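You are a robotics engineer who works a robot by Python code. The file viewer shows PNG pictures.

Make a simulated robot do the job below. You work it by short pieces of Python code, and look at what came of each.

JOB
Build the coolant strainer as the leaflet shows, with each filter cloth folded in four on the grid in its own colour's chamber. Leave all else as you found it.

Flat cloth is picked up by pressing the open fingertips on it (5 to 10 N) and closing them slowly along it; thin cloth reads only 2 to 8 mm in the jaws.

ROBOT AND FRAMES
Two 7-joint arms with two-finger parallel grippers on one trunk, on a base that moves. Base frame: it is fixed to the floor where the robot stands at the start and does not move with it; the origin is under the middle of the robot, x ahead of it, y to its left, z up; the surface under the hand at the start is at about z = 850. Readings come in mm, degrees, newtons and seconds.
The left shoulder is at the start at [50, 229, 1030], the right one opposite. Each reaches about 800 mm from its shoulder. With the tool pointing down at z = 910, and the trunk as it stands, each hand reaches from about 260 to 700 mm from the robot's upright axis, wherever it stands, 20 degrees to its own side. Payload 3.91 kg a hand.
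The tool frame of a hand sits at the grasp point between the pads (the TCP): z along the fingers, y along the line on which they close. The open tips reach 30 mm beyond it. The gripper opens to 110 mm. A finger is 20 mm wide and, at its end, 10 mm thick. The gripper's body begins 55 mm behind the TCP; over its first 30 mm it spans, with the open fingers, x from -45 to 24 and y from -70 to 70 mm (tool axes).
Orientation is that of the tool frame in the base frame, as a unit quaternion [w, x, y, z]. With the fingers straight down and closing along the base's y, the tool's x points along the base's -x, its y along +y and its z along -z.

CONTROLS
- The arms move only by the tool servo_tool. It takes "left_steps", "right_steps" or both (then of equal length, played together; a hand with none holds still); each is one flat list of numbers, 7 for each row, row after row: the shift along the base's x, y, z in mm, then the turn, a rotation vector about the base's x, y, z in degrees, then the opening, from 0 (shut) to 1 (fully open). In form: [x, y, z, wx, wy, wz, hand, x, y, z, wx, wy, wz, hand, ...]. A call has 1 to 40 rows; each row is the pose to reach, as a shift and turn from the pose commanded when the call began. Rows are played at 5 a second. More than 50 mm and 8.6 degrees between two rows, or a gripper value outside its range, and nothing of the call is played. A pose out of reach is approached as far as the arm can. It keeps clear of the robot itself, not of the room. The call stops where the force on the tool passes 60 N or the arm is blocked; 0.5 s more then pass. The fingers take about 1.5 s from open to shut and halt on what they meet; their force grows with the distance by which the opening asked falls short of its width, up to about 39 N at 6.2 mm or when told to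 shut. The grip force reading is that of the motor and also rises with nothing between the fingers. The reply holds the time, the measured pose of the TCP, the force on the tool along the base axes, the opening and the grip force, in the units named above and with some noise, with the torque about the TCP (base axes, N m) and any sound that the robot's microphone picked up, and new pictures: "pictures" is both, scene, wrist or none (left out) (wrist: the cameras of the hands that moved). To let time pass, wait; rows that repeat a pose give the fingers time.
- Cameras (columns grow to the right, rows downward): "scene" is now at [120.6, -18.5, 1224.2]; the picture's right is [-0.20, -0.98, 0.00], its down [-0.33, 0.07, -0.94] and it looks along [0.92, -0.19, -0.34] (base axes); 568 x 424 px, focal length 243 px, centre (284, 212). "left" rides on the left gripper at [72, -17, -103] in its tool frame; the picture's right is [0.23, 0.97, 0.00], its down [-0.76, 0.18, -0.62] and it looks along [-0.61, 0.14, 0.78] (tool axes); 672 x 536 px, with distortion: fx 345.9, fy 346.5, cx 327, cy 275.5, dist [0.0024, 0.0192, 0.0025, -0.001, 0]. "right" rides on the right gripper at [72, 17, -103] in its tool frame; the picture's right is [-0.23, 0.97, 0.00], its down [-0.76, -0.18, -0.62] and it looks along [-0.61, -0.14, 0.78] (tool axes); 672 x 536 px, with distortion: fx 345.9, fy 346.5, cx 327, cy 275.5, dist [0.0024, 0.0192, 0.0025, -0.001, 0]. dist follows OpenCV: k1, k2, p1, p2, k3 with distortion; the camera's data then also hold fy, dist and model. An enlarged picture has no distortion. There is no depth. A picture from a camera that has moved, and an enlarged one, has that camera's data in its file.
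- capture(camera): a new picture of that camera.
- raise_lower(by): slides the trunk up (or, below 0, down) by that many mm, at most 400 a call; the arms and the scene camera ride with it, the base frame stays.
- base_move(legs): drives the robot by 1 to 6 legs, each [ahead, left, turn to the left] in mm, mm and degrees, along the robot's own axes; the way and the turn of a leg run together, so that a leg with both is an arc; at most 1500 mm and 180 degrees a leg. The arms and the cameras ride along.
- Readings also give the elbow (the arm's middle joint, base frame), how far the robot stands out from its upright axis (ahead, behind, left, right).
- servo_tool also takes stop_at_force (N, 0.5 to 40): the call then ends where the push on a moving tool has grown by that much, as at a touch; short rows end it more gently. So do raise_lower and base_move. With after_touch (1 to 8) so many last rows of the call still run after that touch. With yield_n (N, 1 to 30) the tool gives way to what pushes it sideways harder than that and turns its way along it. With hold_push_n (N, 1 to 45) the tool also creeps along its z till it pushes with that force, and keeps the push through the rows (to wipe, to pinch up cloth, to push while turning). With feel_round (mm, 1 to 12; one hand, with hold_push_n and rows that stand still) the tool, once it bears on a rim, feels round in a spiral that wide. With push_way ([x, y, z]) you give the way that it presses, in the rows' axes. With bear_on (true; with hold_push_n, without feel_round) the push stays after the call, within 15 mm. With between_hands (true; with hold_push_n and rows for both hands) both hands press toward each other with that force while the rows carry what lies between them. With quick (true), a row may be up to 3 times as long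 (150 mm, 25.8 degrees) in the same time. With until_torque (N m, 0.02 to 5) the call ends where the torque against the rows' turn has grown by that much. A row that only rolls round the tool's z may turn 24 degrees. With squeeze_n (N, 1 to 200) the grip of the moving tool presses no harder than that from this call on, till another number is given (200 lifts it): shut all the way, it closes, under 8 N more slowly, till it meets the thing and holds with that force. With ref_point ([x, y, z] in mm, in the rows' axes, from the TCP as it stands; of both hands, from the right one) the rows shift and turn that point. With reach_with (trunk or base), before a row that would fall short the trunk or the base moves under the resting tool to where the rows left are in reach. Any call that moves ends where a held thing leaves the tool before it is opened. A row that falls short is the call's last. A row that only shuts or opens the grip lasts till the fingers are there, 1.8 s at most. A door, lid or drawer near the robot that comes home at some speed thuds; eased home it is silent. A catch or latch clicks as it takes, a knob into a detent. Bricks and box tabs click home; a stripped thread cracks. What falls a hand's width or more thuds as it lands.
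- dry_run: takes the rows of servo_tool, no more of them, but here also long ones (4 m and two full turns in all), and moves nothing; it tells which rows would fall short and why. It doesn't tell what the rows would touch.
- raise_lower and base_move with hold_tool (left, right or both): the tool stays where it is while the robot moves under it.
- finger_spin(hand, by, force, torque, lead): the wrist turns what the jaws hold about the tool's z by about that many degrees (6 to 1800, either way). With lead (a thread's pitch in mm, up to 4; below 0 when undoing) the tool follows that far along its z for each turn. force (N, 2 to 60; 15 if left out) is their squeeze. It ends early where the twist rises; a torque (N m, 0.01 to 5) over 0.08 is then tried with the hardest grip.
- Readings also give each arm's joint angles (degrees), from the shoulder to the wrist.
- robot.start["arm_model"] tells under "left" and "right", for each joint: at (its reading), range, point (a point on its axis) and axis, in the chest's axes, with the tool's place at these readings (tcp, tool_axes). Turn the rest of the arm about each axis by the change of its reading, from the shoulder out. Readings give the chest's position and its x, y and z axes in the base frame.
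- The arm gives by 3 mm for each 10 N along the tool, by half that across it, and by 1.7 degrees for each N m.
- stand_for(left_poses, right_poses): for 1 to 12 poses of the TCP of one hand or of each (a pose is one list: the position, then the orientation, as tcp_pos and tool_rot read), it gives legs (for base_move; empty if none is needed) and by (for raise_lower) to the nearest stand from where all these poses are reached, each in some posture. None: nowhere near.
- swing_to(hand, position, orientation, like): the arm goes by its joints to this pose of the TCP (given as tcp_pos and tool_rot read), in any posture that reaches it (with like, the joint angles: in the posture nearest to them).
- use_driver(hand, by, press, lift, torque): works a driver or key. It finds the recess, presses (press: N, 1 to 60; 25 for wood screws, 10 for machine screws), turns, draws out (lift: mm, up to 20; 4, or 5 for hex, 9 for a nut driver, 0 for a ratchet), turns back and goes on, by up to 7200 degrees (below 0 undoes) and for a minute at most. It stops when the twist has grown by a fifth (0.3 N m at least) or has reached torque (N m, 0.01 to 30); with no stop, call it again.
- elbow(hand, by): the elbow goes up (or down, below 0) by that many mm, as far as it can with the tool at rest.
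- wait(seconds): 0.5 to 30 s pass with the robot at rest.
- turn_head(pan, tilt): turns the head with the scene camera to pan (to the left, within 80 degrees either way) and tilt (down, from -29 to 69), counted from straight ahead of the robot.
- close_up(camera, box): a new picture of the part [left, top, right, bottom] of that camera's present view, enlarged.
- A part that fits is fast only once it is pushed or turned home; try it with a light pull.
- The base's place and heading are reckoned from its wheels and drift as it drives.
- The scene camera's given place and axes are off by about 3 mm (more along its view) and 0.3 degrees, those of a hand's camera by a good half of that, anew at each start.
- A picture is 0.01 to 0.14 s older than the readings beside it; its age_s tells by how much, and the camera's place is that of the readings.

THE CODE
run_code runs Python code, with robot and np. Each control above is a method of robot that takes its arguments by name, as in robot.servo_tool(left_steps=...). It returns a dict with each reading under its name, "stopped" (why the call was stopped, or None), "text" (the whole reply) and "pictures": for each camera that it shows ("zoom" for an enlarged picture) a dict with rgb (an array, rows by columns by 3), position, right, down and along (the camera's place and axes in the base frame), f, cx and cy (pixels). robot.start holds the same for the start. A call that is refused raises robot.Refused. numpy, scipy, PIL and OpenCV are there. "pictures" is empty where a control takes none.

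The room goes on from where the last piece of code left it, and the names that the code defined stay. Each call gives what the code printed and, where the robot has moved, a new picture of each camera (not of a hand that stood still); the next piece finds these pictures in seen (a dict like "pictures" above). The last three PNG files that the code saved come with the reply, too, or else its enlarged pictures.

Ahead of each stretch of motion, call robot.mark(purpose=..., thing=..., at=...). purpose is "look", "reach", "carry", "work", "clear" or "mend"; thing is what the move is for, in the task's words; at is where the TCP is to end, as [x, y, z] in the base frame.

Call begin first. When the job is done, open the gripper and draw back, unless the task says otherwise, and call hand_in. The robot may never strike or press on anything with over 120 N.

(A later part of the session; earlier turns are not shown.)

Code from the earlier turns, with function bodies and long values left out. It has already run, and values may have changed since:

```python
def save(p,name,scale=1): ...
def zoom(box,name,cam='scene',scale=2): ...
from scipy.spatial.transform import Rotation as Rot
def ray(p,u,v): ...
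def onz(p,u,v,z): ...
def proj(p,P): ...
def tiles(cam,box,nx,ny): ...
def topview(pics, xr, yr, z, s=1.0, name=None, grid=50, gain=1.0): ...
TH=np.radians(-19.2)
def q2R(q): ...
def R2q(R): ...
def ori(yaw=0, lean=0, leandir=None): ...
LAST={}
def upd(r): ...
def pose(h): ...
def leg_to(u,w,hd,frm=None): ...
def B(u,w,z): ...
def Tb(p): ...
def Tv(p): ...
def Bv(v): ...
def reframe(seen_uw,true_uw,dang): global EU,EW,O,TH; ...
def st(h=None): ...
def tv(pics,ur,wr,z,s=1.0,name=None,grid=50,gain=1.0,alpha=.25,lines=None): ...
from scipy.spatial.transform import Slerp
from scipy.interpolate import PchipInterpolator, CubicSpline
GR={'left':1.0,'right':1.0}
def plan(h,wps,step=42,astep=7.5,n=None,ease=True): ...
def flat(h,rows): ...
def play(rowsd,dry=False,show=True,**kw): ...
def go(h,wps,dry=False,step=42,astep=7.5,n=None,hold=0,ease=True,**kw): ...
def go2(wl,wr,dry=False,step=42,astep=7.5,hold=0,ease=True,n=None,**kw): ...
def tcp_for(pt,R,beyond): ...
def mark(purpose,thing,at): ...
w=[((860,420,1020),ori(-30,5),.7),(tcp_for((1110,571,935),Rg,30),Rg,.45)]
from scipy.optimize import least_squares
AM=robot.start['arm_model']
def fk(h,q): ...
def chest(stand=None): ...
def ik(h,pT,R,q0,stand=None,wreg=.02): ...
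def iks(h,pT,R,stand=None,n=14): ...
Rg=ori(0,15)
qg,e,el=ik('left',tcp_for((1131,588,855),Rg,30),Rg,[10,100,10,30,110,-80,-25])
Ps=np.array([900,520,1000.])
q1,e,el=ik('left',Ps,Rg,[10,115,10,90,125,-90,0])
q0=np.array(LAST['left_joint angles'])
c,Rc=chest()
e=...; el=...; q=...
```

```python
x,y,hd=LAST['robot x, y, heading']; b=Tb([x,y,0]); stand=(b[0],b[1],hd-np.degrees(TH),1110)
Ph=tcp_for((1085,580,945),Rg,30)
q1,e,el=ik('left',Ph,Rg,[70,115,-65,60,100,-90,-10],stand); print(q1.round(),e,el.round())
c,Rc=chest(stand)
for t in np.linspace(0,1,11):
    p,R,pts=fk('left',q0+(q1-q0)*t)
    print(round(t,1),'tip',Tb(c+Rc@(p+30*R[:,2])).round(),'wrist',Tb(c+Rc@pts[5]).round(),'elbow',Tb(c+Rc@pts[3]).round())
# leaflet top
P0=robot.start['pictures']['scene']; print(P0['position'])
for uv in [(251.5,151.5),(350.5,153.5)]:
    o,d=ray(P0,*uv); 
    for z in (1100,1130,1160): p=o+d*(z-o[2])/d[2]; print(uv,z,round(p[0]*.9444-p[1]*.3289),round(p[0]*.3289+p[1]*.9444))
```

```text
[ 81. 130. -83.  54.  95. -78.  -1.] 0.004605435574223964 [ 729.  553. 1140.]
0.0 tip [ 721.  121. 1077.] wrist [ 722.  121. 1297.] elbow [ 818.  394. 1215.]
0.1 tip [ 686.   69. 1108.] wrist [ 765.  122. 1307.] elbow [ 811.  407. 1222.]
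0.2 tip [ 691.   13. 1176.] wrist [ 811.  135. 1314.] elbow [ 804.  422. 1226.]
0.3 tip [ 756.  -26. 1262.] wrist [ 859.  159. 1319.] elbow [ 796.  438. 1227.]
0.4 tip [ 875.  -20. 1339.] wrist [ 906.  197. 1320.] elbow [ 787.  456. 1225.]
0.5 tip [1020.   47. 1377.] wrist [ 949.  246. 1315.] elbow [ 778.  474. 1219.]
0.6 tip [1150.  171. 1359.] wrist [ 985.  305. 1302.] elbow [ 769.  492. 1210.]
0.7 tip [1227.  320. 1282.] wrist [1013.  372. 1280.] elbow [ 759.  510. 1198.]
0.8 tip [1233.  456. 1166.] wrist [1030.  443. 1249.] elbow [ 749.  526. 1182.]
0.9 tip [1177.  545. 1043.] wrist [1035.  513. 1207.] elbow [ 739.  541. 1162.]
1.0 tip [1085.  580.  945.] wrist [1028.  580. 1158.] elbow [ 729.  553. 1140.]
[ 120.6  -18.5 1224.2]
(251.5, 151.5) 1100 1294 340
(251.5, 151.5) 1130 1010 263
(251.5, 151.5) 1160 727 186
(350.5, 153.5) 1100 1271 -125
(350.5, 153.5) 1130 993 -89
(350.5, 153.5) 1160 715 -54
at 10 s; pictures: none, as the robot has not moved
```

```python
Rs_=ori(-8,12)
Ph=tcp_for((900,500,965),Rs_,30)
q1,e,el=ik('left',Ph,Rs_,[50,125,-40,95,105,-100,10],stand); print(q1.round(),e,el.round())
for t in np.linspace(0,1,11):
    p,R,pts=fk('left',q0+(q1-q0)*t)
    print(round(t,1),'tip',Tb(c+Rc@(p+30*R[:,2])).round(),'wrist',Tb(c+Rc@pts[5]).round(),'elbow',Tb(c+Rc@pts[3]).round())
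```

```text
[ 111.  147.  -71.  105.   75. -115.   16.] 25.456150419660894 [ 649.  588. 1025.]
0.0 tip [ 721.  121. 1077.] wrist [ 722.  121. 1297.] elbow [ 818.  394. 1215.]
0.1 tip [ 669.   69. 1115.] wrist [ 732.  136. 1314.] elbow [ 805.  415. 1229.]
0.2 tip [ 646.   21. 1191.] wrist [ 746.  158. 1331.] elbow [ 790.  440. 1237.]
0.3 tip [ 669.   -5. 1294.] wrist [ 763.  188. 1345.] elbow [ 773.  468. 1237.]
0.4 tip [ 745.   12. 1396.] wrist [ 782.  225. 1355.] elbow [ 755.  497. 1229.]
0.5 tip [ 857.   85. 1463.] wrist [ 802.  270. 1357.] elbow [ 736.  526. 1213.]
0.6 tip [ 972.  204. 1461.] wrist [ 821.  320. 1349.] elbow [ 717.  551. 1188.]
0.7 tip [1052.  337. 1380.] wrist [ 840.  372. 1330.] elbow [ 699.  572. 1156.]
0.8 tip [1069.  442. 1239.] wrist [ 858.  422. 1296.] elbow [ 681.  586. 1117.]
0.9 tip [1019.  491. 1086.] wrist [ 873.  465. 1248.] elbow [ 664.  592. 1072.]
1.0 tip [920. 492. 971.] wrist [ 885.  496. 1188.] elbow [ 649.  588. 1025.]
at 10 s; pictures: none, as the robot has not moved
```

```python
def fam(h,pT,R,stand=None,n=30,neg=True):
    lo,hi=np.array(AM[h]['range']).T; rng=np.random.default_rng(1); out=[]
    for i in range(n):
        s=np.array([rng.uniform(-40,150),rng.uniform(20,140),rng.uniform(-140,60),80,rng.uniform(20,160),-80 if neg else 80,0])
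        q,e,el=ik(h,pT,R,s,stand,wreg=.01)
        if e<1.5 and (q[5]<0)==neg and not any(np.abs(q-o[0]).max()<10 for o in out): out.append((q,el))
    out.sort(key=lambda a:a[1][2])
    for q,el in out: print('   ',q.round(),el.round())
    return out
Ph=tcp_for((940,470,965),Rs_,30)
F=fam('left',Ph,Rs_,stand)
print(); F2=fam('left',tcp_for((640,14,865),Rg,30),Rg,stand)
```

```text
[ -63.   36.  107.  106.   70. -115.   17.] [ 669.  572. 1006.]
    [ 117.  144.  -73.  106.   70. -115.   17.] [ 669.  572. 1006.]
    [ 103.  147.  -75.  106.   80. -103.   21.] [ 647.  597. 1059.]
    [ 93.  47.  76. 106. -83. -99. -86.] [ 823.  189. 1126.]

    [  60.   52.  -63.  128.   68. -115.  142.] [ 811.  199. 1015.]
    [  75.   55.  -81.  128.   73. -106.  145.] [ 822.  195. 1064.]
    [ 87.  55. -93. 128.  77. -99. 147.] [ 824.  192. 1098.]
    [ 102.   53. -111.  128.   81.  -90.  149.] [ 820.  186. 1146.]
    [-46. 147.  31. 128.  95. -59. 150.] [ 748.  160. 1282.]
at 10 s; pictures: none, as the robot has not moved
```

```python
def ikel(h,pT,R,q0,elz,stand=None):
    c,Rc=chest(stand); p=Rc.T@(B(*pT)-c); Rt=Rc.T@R.as_matrix()
    lo,hi=np.array(AM[h]['range']).T; q0=np.clip(np.array(q0,float),lo+.1,hi-.1)
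    def f(q):
        a,b,pts=fk(h,q)
        return np.concatenate([a-p,200*Rot.from_matrix(b@Rt.T).as_rotvec(),[.1*(pts[3][2]+c[2]-elz)],.001*(q-q0)])
    s=least_squares(f,q0,bounds=(lo,hi),max_nfev=100)
    return s.x,np.linalg.norm(f(s.x)[:6]),Tb(c+Rc@fk(h,s.x)[2][3])
for tip in [(940,470,965),(990,490,965)]:
  Ph=tcp_for(tip,Rs_,30)
  for elz in (1120,1200,1280):
    q1,e,el=ikel('left',Ph,Rs_,[60,135,-70,100,100,-90,20],elz,stand)
    tips=np.array([Tb(c+Rc@(lambda a:a[0]+30*a[1][:,2])(fk('left',q0+(q1-q0)*t))) for t in np.linspace(0,1,21)])
    i=tips[:,0].argmax()
    print(tip,q1.round(),round(e,1),el.round(),'maxU',tips[i].round(),'minz',tips[:,2].min().round())
```

```text
(940, 470, 965) [ 100.  147.  -75.  105.   82. -101.   21.] 2.5 [ 647.  599. 1072.] maxU [1086.  378. 1219.] minz 966.0
(940, 470, 965) [ 96. 147. -76. 104.  85. -98.  22.] 5.9 [ 646.  601. 1090.] maxU [1090.  365. 1211.] minz 966.0
(940, 470, 965) [ 91. 147. -76. 104.  88. -95.  22.] 9.5 [ 646.  602. 1109.] maxU [1093.  351. 1201.] minz 967.0
(990, 490, 965) [ 89. 143. -78.  92.  88. -90.  15.] 0.0 [ 666.  593. 1120.] maxU [1133.  371. 1203.] minz 965.0
(990, 490, 965) [ 69. 146. -82.  92. 104. -73.  13.] 0.0 [ 657.  583. 1200.] maxU [1133.  323. 1153.] minz 965.0
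(990, 490, 965) [ 48. 147. -89.  92. 126. -57.   4.] 0.7 [ 665.  539. 1278.] maxU [1124.  295. 1082.] minz 965.0
at 10 s; pictures: none, as the robot has not moved
```

```python
for tip,yw in [((900,390,975),-25),((930,420,970),-15)]:
  Rs_=ori(yw,12)
  Ph=tcp_for(tip,Rs_,30)
  for elz in (1100,1150):
    q1,e,el=ikel('left',Ph,Rs_,[60,135,-70,100,100,-90,20],elz,stand)
    tips=np.array([Tb(c+Rc@(lambda a:a[0]+30*a[1][:,2])(fk('left',q0+(q1-q0)*t))) for t in np.linspace(0,1,21)])
    i=tips[:,0].argmax()
    print(tip,q1.round(),round(e,1),el.round(),'maxU',tips[i].round(),'minz',tips[:,2].min().round(), 'd leaflet corner',np.linalg.norm(tips-[1140,308,1115],axis=1).min().round())
```

```text
(900, 390, 975) [ 94. 147. -74. 119.  92. -96.  20.] 0.0 [ 646.  601. 1100.] maxU [1036.  275. 1190.] minz 975.0 d leaflet corner 117.0
(900, 390, 975) [ 91. 147. -74. 118.  93. -94.  20.] 2.0 [ 646.  602. 1111.] maxU [1037.  269. 1186.] minz 975.0 d leaflet corner 116.0
(930, 420, 970) [ 93. 146. -76. 112.  88. -95.  24.] 0.0 [ 651.  599. 1100.] maxU [1067.  306. 1197.] minz 970.0 d leaflet corner 97.0
(930, 420, 970) [ 87. 147. -76. 111.  92. -90.  24.] 1.2 [ 646.  601. 1128.] maxU [1067.  289. 1185.] minz 970.0 d leaflet corner 90.0
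at 10 s; pictures: none, as the robot has not moved
```

```python
Rs_=ori(-35,12); Ph=tcp_for((850,310,990),Rs_,30)
q1,e,el=ikel('left',Ph,Rs_,[60,135,-70,100,100,-90,20],1110,stand)
tips=np.array([Tb(c+Rc@(lambda a:a[0]+30*a[1][:,2])(fk('left',q0+(q1-q0)*t))) for t in np.linspace(0,1,21)])
dmin=np.linalg.norm(tips-[1140,308,1115],axis=1).min()
print(q1.round(),round(e,1),el.round(),tips[:,0].max().round(),dmin.round())
if e<1 and dmin>150:
    mark('reach','far grid',Ph)
    upd(robot.raise_lower(by=80))
    upd(robot.swing_to(hand='left',position=list(B(*Ph)),orientation=R2q(Rs_),like=list(q1))); st()
    w=[(tcp_for((1100,575,930),Rg,30),Rg,.45)]
    go('left',w+[(tcp_for((1131,588,855),Rg,30),Rg,.2)],dry=True)
```

```text
[ 92. 140. -69. 130.  98. -97.  29.] 0.0 [ 678.  588. 1110.] 969.0 201.0
left T [ 844.8  314.5 1019.4] z [ 0.169 -0.122 -0.978] y [ 0.574  0.819 -0.003] F [-0.4  0.1 -0.3] M [-0.    0.01 -0.01] gap 110.0 gf 0.0
   q [89.2, 141.6, -67.9, 130.6, 99.1, -95.1, 28.8] elbow [ 672.  591. 1121.]
right T [  72.  -243.2 1050.5] z [ 0.  0. -1.] y [0.96  0.279 0.   ] F [-0.6 -0.6 -0.2] M [-0.02  0.02  0.01] gap 110.1 gf 0.0
   q [88.2, 63.0, -63.3, 93.9, 90.9, -115.1, 30.9] elbow [-112.  -45. 1114.]
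t 16.8 base [304.1 294.5] -73.8 chest z 1108.4 stopped None
DRY every row is in reach
at 17 s; pictures: scene, right, left
```

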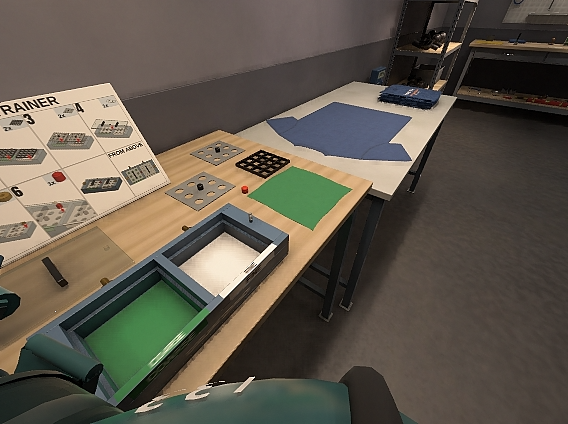

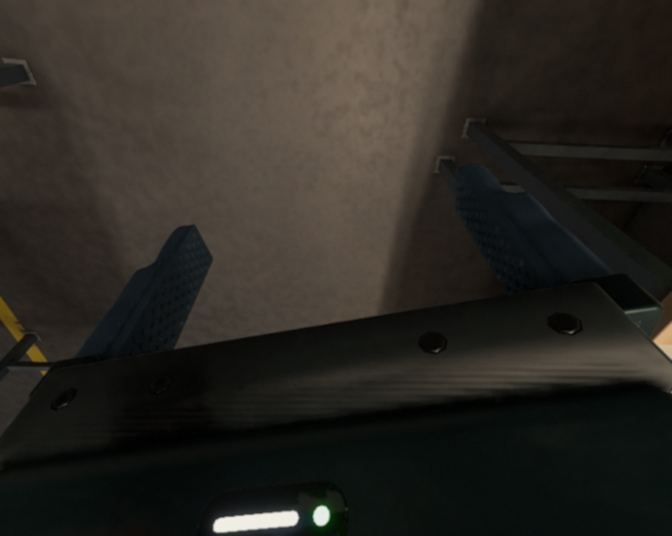

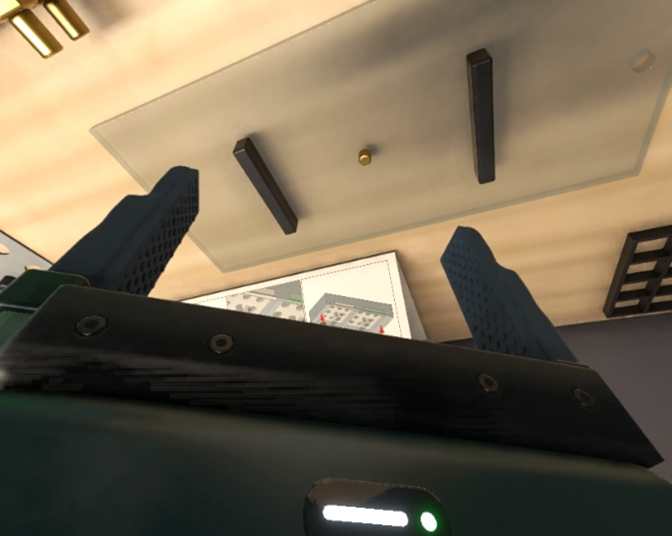

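```python
T5=tiles('scene',[20,130,360,410],3,3)
TL5=tiles('left',[0,0,672,340],4,2)
Ph=tcp_for((1110,585,925),Rg,30)
mark('reach','far grid',Ph)
go('left',[(tcp_for((960,470,975),ori(-15,14),30),ori(-15,14),.85),(Ph,Rg,.7)])
TL6=tiles('left',[0,0,672,340],4,2)
tv(TL6,(1040,1260),(380,720),864,3.2,'g.png',grid=20,gain=1.8);
tv(TL5,(740,1100),(80,560),858,2.2,'lid.png',grid=20,gain=1.0);
```

```text
left T [1101.5  583.7  954.6] z [ 0.258 -0.    -0.966] y [ 0.  1. -0.] F [-0.6  0.5  0.1] M [0.03 0.01 0.  ] gap 77.1 gf 0.1
   q [96.8, 122.1, -77.9, 42.7, 76.1, -84.5, -7.3] elbow [ 762.  528. 1097.]
t 19.8 base [304.1 294.5] -73.8 chest z 1108.2 stopped None
  > left joints allow a turn about the tool's z of: [160.0, -180.0]
at 20 s; pictures: scene, left, g.png, lid.png
```

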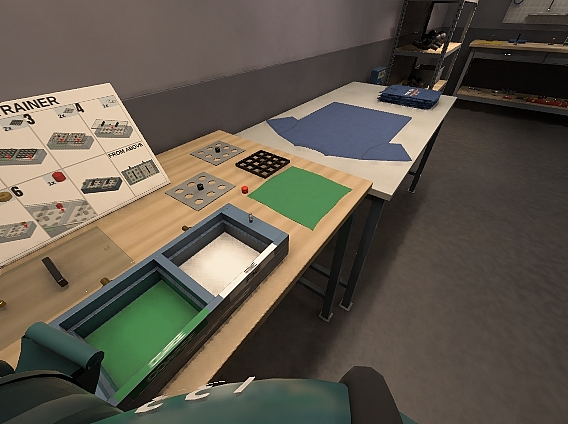

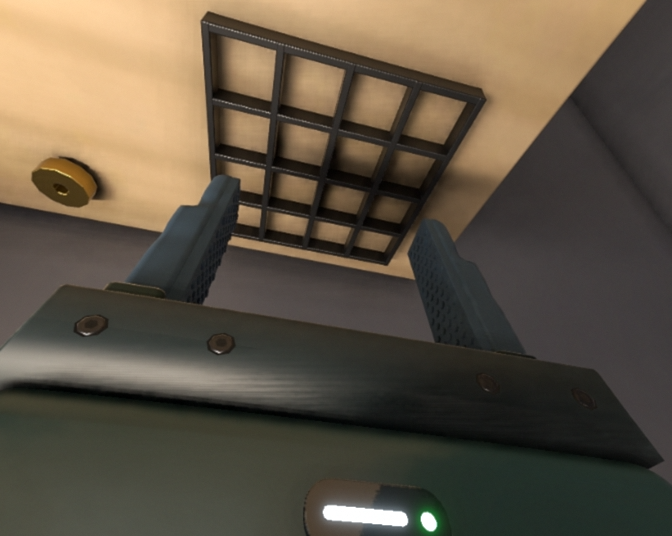

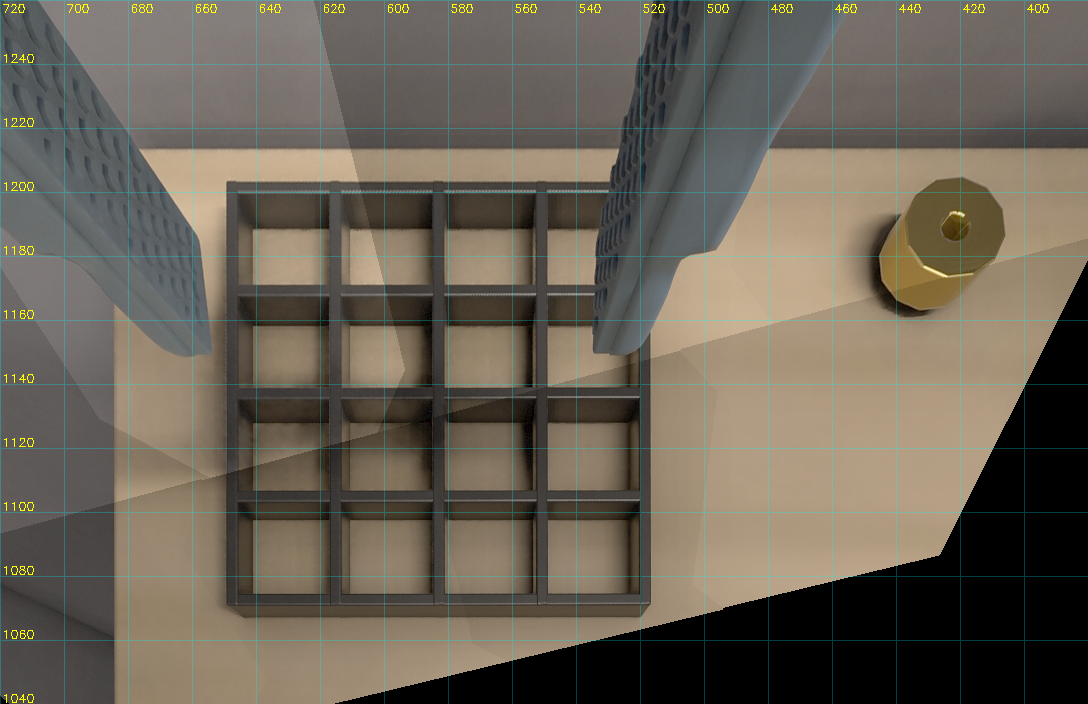

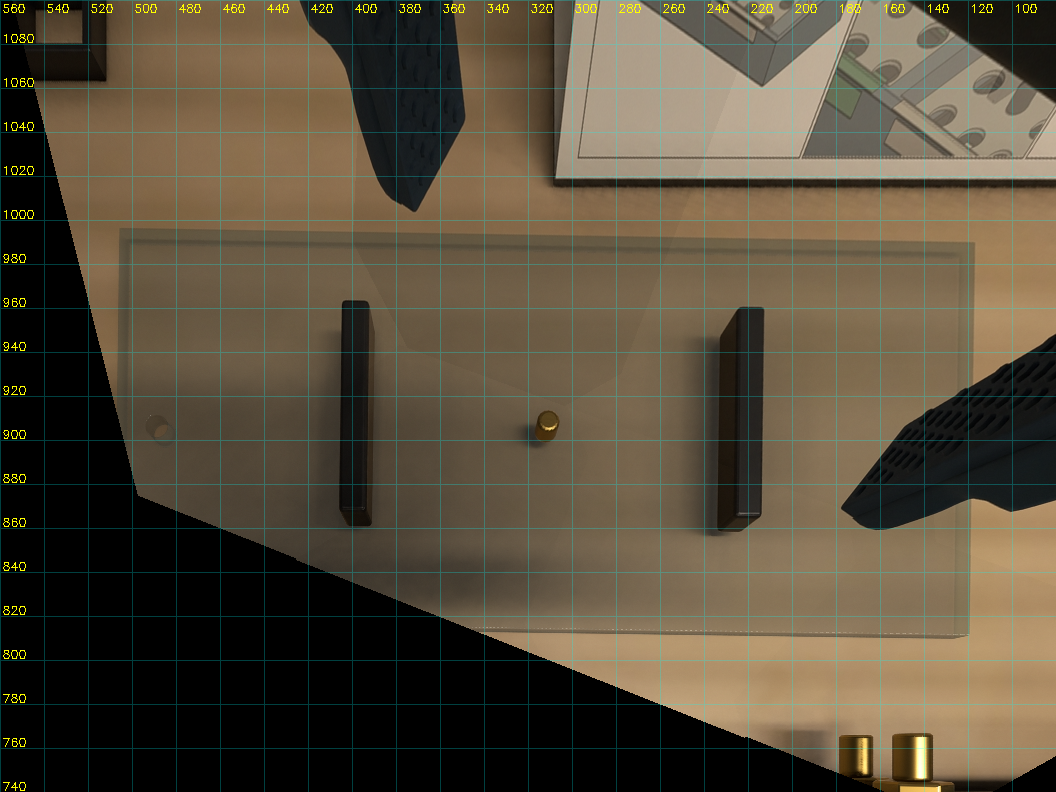

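```python
def conv(p,u,w,zv,zt):
    c=Tb(p['position']); k=(c[2]-zt)/(c[2]-zv); return np.array([c[0]+(u-c[0])*k,c[1]+(w-c[1])*k,zt])
print(Tb(TL6[0]['position']),Tb(TL5[0]['position']))
for zt in (848,850,852): print(conv(TL6[0],1067.5,520,864,zt),conv(TL5[0],1063.5,512,858,zt))
gc=conv(TL6[0],1137.3,583,864,861.3); print(gc)
print('nut top',conv(TL6[0],1189,421.5,864,868),conv(TL6[0],1189,421.5,864,866))
tip=np.array([gc[0]-15.2,gc[1],854.3])
Pg=tcp_for(tip,Rg,30)
mark('reach','far grid',Pg)
go('left',[(Pg+[-3,0,45],Rg,.35),(Pg+[-1,0,17],Rg,.2)],step=18,hold=1)
zoom([200,100,440,290],'z.png',cam='left',scale=1.5);
```

```text
[1006.31035816  566.5949529  1034.3       ] [ 760.83553255  351.92951555 1105.8       ]
[1073.24888003  515.62231799  848.        ] [1075.71406245  518.45966442  848.        ]
[1072.53027003  516.16952824  850.        ] [1073.27124996  517.16773154  850.        ]
[1071.81166002  516.71673849  852.        ] [1070.82843747  515.87579865  852.        ]
[1139.37675885  583.26009176  861.3       ]
nut top [1184.70899256  424.9079848   868.        ] [1186.85449628  423.2039924   866.        ]
left T [1115.4  584.4  900.6] z [ 0.263  0.003 -0.965] y [-0.     1.     0.003] F [ 0.7  0.9 -1.1] M [ 0.03  0.   -0.01] gap 22.4 gf 0.0
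   q [105.3, 118.7, -87.8, 35.0, 75.5, -77.9, -10.7] elbow [ 774.  513. 1075.]
t 21.4 base [304.1 294.5] -73.8 chest z 1108.2 stopped None
  > left joints allow a turn about the tool's z of: [160.0, -180.0]
at 21 s; pictures: scene, left, z.png
```

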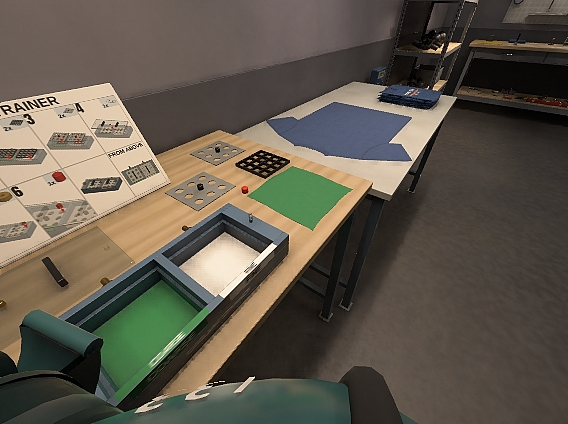

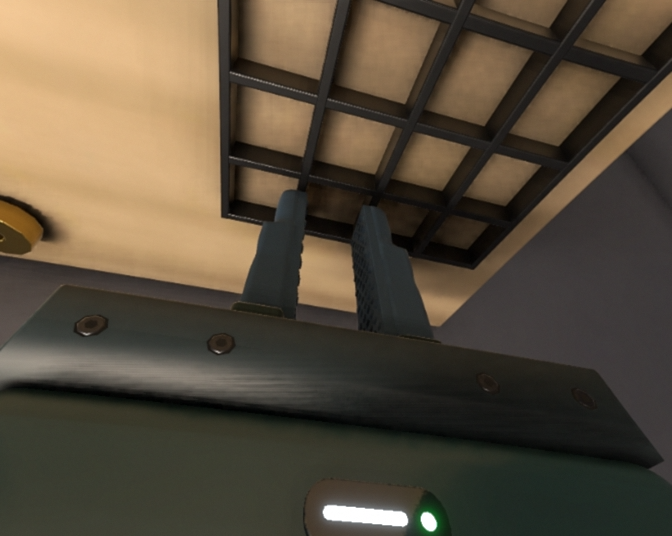

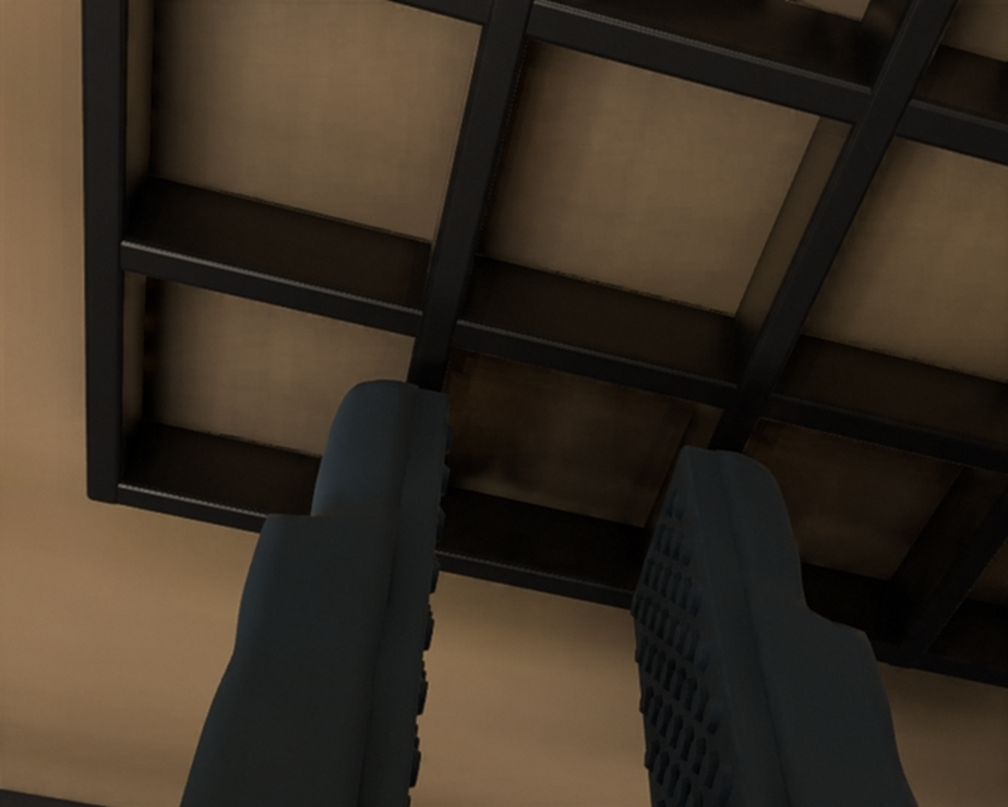

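```python
TL7=tiles('left',[0,0,672,340],4,2)
print(Tb(TL7[0]['position']))
tv(TL7,(1040,1260),(380,720),861.3,3.2,'g.png',grid=20,gain=1.8);
print(LAST['text'])
```

```text
[1019.67947199  567.03856934  979.5       ]
time: 21.4
left_tcp_pos: [1235.2, 159.3, 900.6]
left_tool_rot: [0.131, 0.174, 0.976, -0.022]
left_force: [1.0, 0.6, -1.1]
left_moment: [0.03, -0.01, -0.01]
left_finger_gap: 22.4
left_grip_force: 0.0
left_joint angles: [105.3, 118.7, -87.8, 35.0, 75.5, -77.9, -10.7]
left_elbow: [889.7, 209.9, 1074.8]
right_tcp_pos: [-29.6, -257.0, 1050.6]
right_tool_rot: [0.0, 0.731, 0.682, 0.0]
right_force: [0.2, -0.1, 0.2]
right_moment: [0.0, 0.02, 0.02]
right_finger_gap: 110.1
right_grip_force: 0.0
right_joint angles: [87.9, 62.9, -62.8, 93.8, 90.7, -115.3, 30.9]
right_elbow: [-133.9, -4.7, 1110.7]
left joints allow a turn about the tool's z of: [160.0, -180.0]
trunk travel left (down, up): [-330.0, 173.0]
robot x, y, heading: [373.7, 167.4, -94.0]
stands out: [497.0, 295.0, 890.0, 564.0]
chest position: [376.0, 165.1, 1108.2]
chest axes: [[-0.069, -0.9976, 0.0], [0.9976, -0.069, 0.0], [0.0, 0.0, 1.0]]
head pan, tilt: [19.9, 40.0]
at 21 s; pictures: g.png
```

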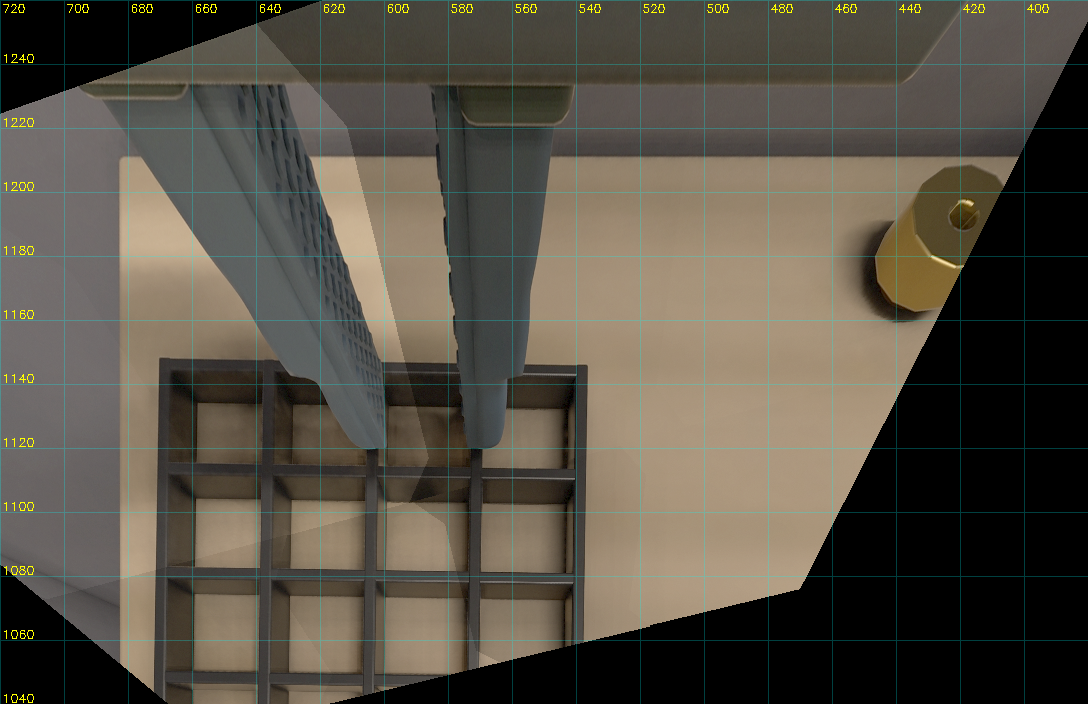

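```python
Rg=ori(-.85,10)
tip=np.array([1065.0,604.7,853.3])
Pg=tcp_for(tip,Rg,30)
mark('mend','far grid',Pg)
go('left',[(Pg+[25,-10,28],None,.2),(Pg+[-.5,0,18],Rg,.2)],step=20,hold=1)
TL7=tiles('left',[0,0,672,340],4,2)
tv(TL7,(990,1210),(480,720),861.3,4,'g.png',grid=20,gain=1.8);
```

```text
left T [1061.4  605.   901.3] z [ 0.168 -0.004 -0.986] y [ 0.019  1.    -0.001] F [-0.4  0.2  0.1] M [ 0.   -0.04 -0.01] gap 22.4 gf 0.1
   q [103.0, 129.0, -86.8, 49.0, 76.5, -85.0, -8.1] elbow [ 735.  552. 1070.]
t 22.9 base [304.1 294.5] -73.8 chest z 1108.2 stopped None
  > left joints allow a turn about the tool's z of: [160.0, -180.0]
at 23 s; pictures: scene, left, g.png
```

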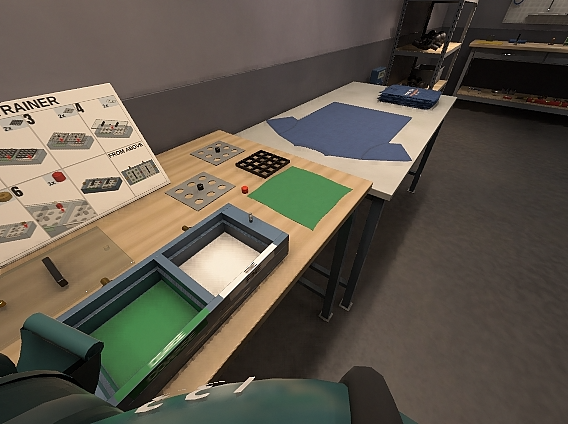

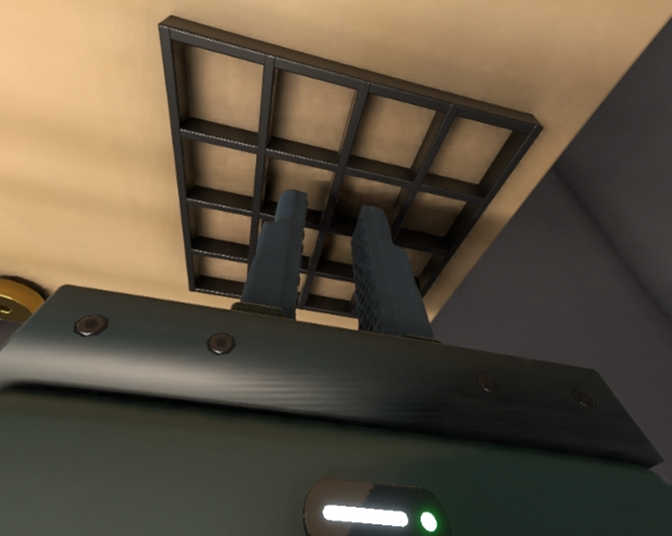

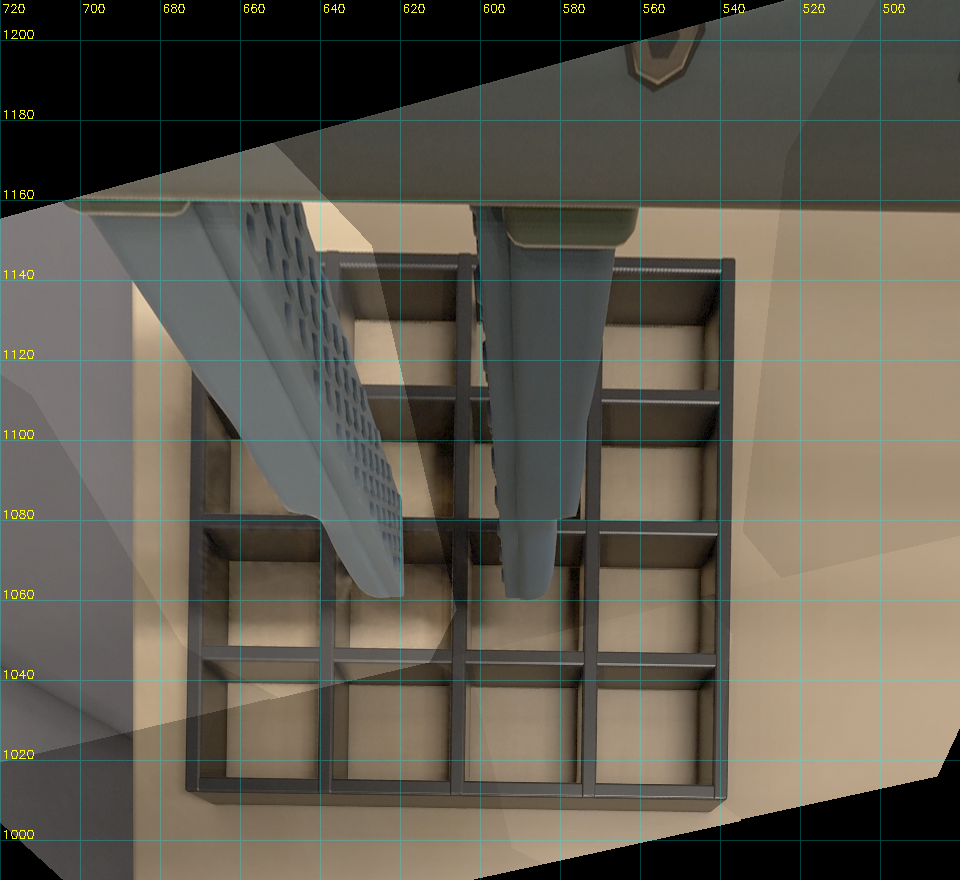

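```python
tip=np.array([1063.6,605.0,853.3]); Pg=tcp_for(tip,Rg,30)
mark('reach','far grid',Pg)
r=go('left',[(Pg+[0,0,9],Rg,.2),(Pg,Rg,.2)],step=6,stop_at_force=6)
if pose('left')[0][2]<Pg[2]+3:
    go('left',[(None,None,0)],n=1)
```

```text
left T [1058.2  604.5  882.2] z [ 0.173  0.004 -0.985] y [0.008 1.    0.005] F [-0.6  1.3  0.3] M [-0.04 -0.04 -0.02] gap 22.4 gf 0.0
   q [105.4, 130.6, -89.8, 51.0, 75.6, -82.9, -6.7] elbow [ 728.  554. 1058.]
t 24.2 base [304.1 294.5] -73.8 chest z 1108.2 stopped None
  > left joints allow a turn about the tool's z of: [160.0, -180.0]
left T [1058.1  604.5  882.1] z [ 0.175  0.004 -0.985] y [0.01  1.    0.006] F [-0.6  0.3  0. ] M [-0.03 -0.02 -0.01] gap 2.9 gf 39.0
   q [105.4, 130.6, -89.8, 51.0, 75.6, -82.9, -6.8] elbow [ 728.  554. 1058.]
t 25.0 base [304.1 294.5] -73.8 chest z 1108.2 stopped None
  > left_mean force: [-0.28, -0.47, -0.13]
  > right_mean force: [0.2, 0.23, 0.03]
  > left joints allow a turn about the tool's z of: [160.0, -180.0]
at 25 s; pictures: scene, left
```

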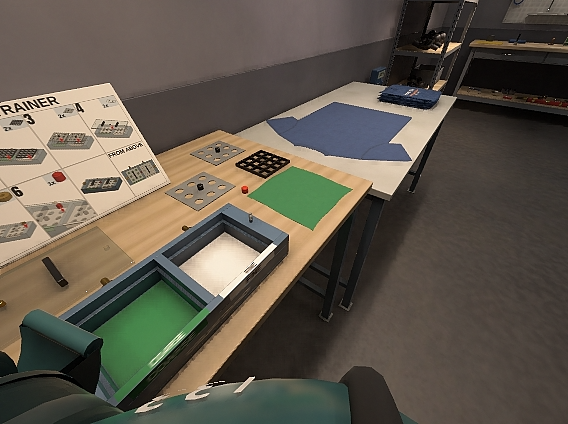

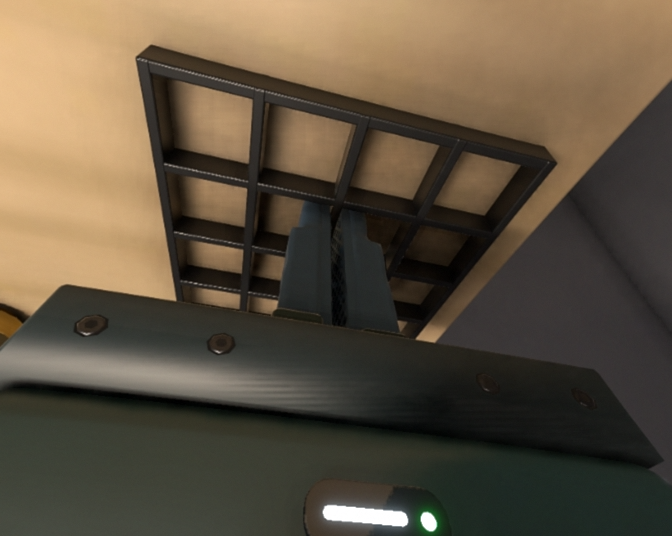

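```python
TL8=tiles('left',[100,0,600,340],3,2)
tv(TL8,(990,1160),(520,690),861.5,5,'g.png',grid=10,gain=1.8,alpha=.15);
pG,RG=pose('left'); pG=Tb(pG); print(pG)
tv(T5,(540,780),(-120,320),912.5,2.5,'h.png',grid=20,gain=1.3);
Rp=Rot.from_euler('z',-89.15,degrees=True)*Rg
Pp=np.array([650,14+20.5,960.])
w=[(pG+[-8,-4,45],Rg,0),((940,470,975),Rot.from_euler('z',-20,degrees=True)*Rg,0),((790,220,990),Rot.from_euler('z',-60,degrees=True)*Rg,0),(Pp+[12,20,10],Rp,0),(Pp,Rp,0)]
r=go('left',w,dry=True)
if 'every row' in r['text']:
    mark('carry','grid',Pp)
    go('left',w,hold=1)
```

```text
[1058.10359954  604.51117828  882.1       ]
DRY every row is in reach
left T [649.1  34.2 958.8] z [-0.    -0.175 -0.985] y [ 1.     0.002 -0.001] F [-0.7 -0.1 -0.7] M [-0.01 -0.01  0.03] gap 2.9 gf 39.0
   q [91.7, 73.6, -83.6, 135.4, 88.9, -88.2, 45.7] elbow [ 850.  292. 1116.]
t 29.6 base [304.1 294.5] -73.8 chest z 1110.9 stopped None
  > left joints allow a turn about the tool's z of: [210.0, -120.0]
at 30 s; pictures: scene, left, g.png, h.png
```

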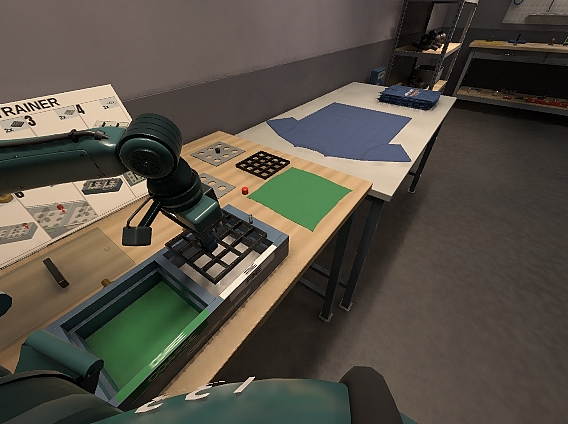

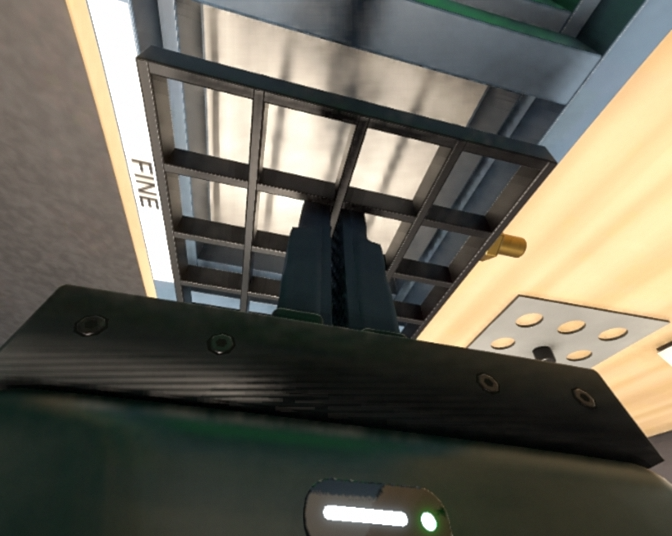

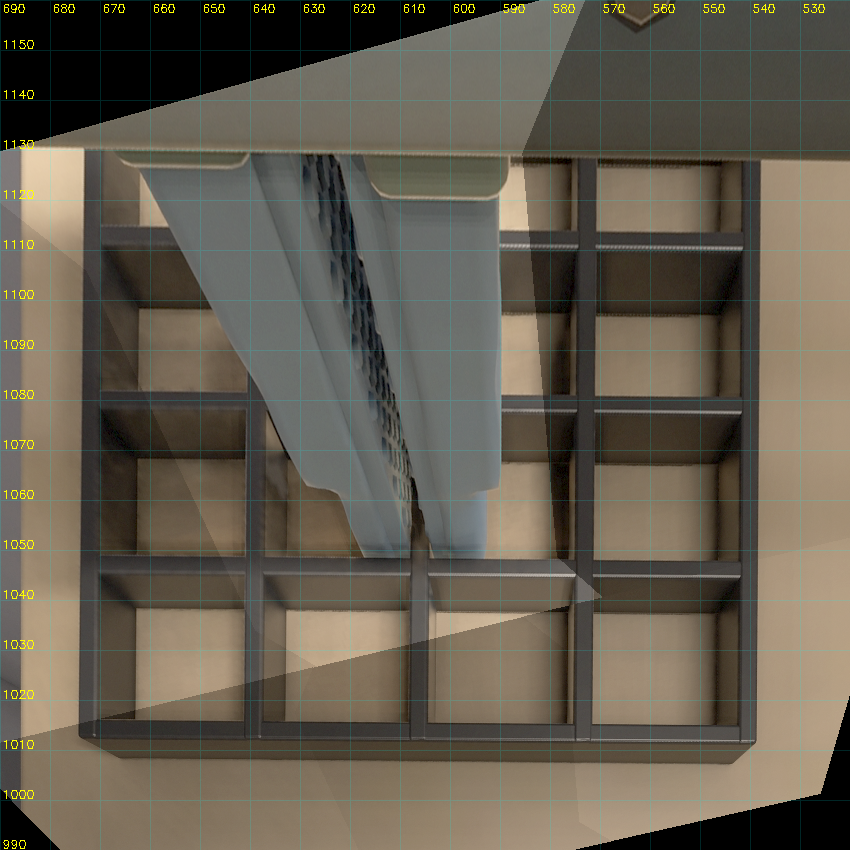

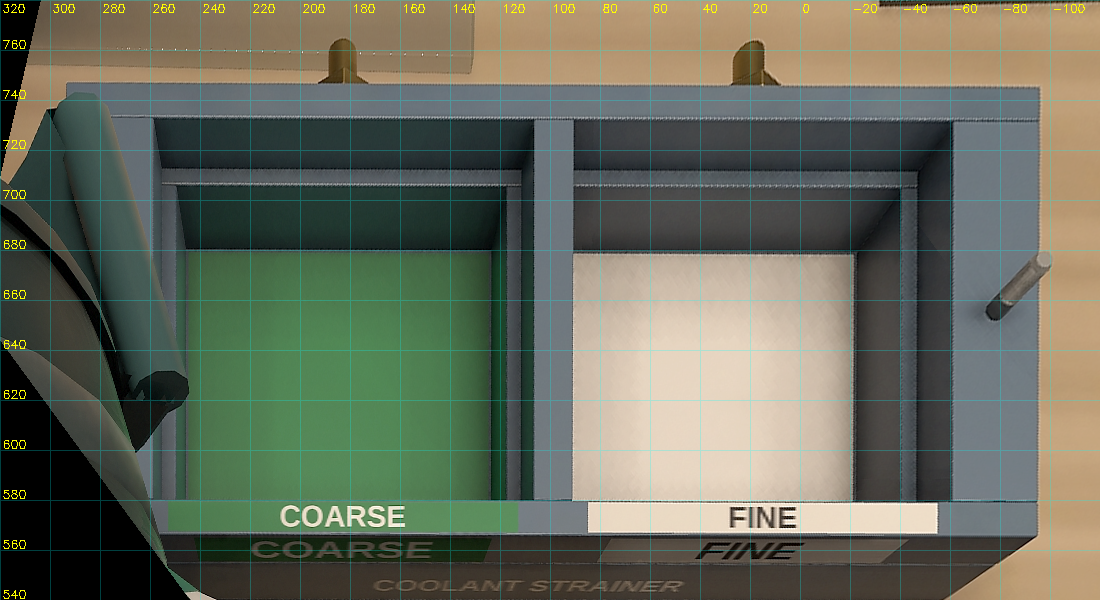

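```python
TL9=tiles('left',[40,0,672,340],4,2)
print(Tb(TL9[0]['position']))
tv(TL9,(555,750),(-70,130),938.2,5,'g.png',grid=10,gain=1.5,alpha=.15);
tv(TL9,(555,750),(-70,130),912.5,5,'h.png',grid=10,gain=1.5,alpha=.15);
tv(TL9,(555,750),(-70,130),891.5,5,'h2.png',grid=10,gain=1.5,alpha=.15);
```

```text
[ 633.12141305  122.73286706 1048.4       ]
at 30 s; pictures: g.png, h.png, h2.png
```

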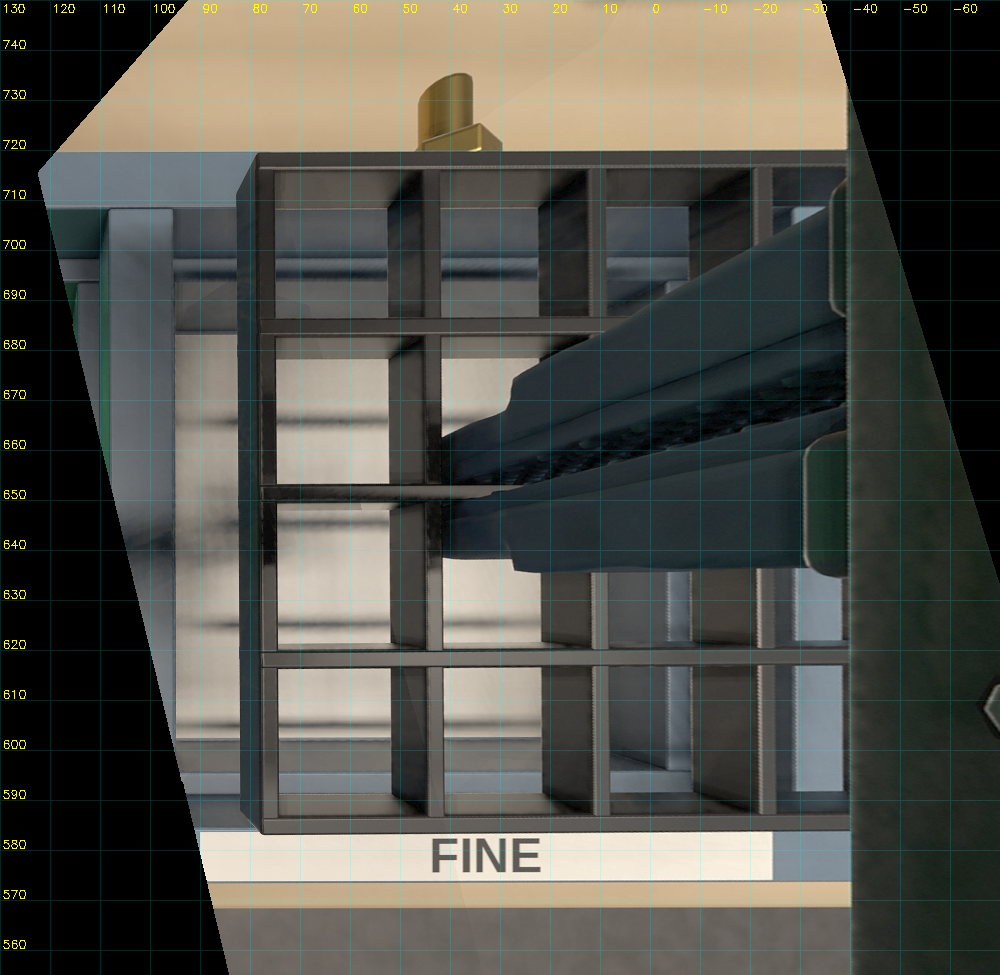

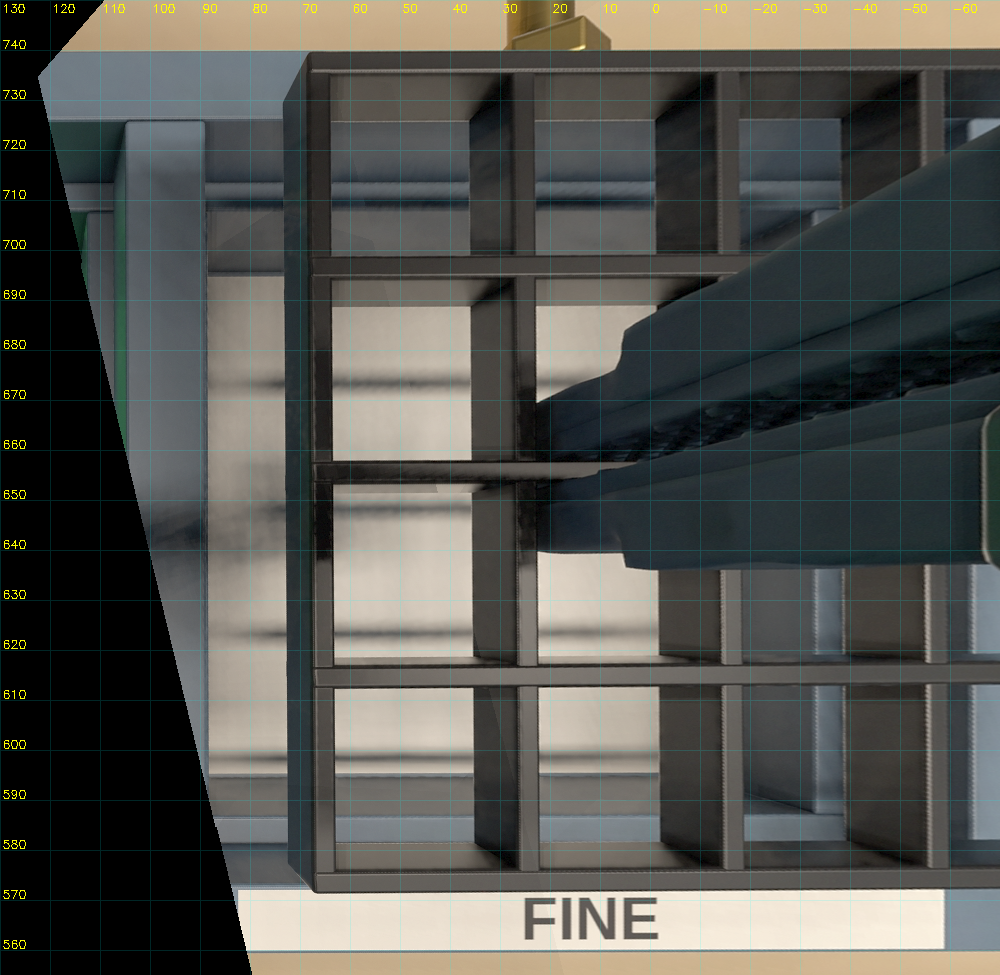

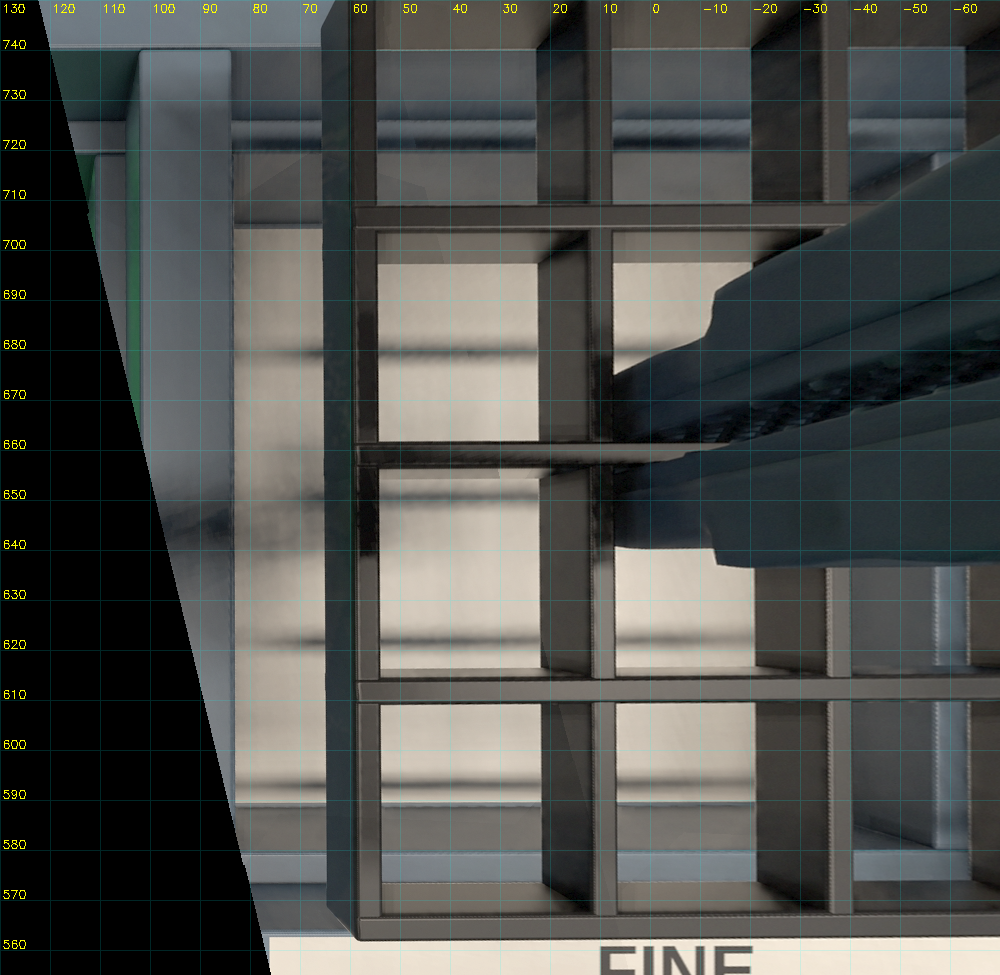

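```python
p,R=pose('left'); p=Tb(p); tgt=p+[-1.8,3.0,0]
mark('carry','grid',[tgt[0],tgt[1],889])
go('left',[([tgt[0],tgt[1],932],R,0)],step=14,show=False)
go('left',[([tgt[0],tgt[1],885],R,0)],step=5,ease=False,stop_at_force=4);
```

```text
left T [648.3  38.1 891.9] z [-0.001 -0.176 -0.984] y [ 1.     0.002 -0.002] F [-0.   0.4  1. ] M [-0.1  -0.08  0.02] gap 2.9 gf 39.0
   q [86.1, 74.2, -93.0, 136.4, 77.1, -79.2, 47.2] elbow [ 848.  295. 1100.]
t 33.0 base [304.1 294.5] -73.8 chest z 1109.1 stopped stopped in row 10 (left hand): the force on the tool changed by as much as was asked; the commanded pose now lies on the row's line, as far along as the tool got
  > left joints allow a turn about the tool's z of: [220.0, -120.0]
  > stopped in row 10 (left hand): the force on the tool changed by as much as was asked; the commanded pose now lies on the row's line, as far along as the tool got
at 33 s; pictures: scene, left
```

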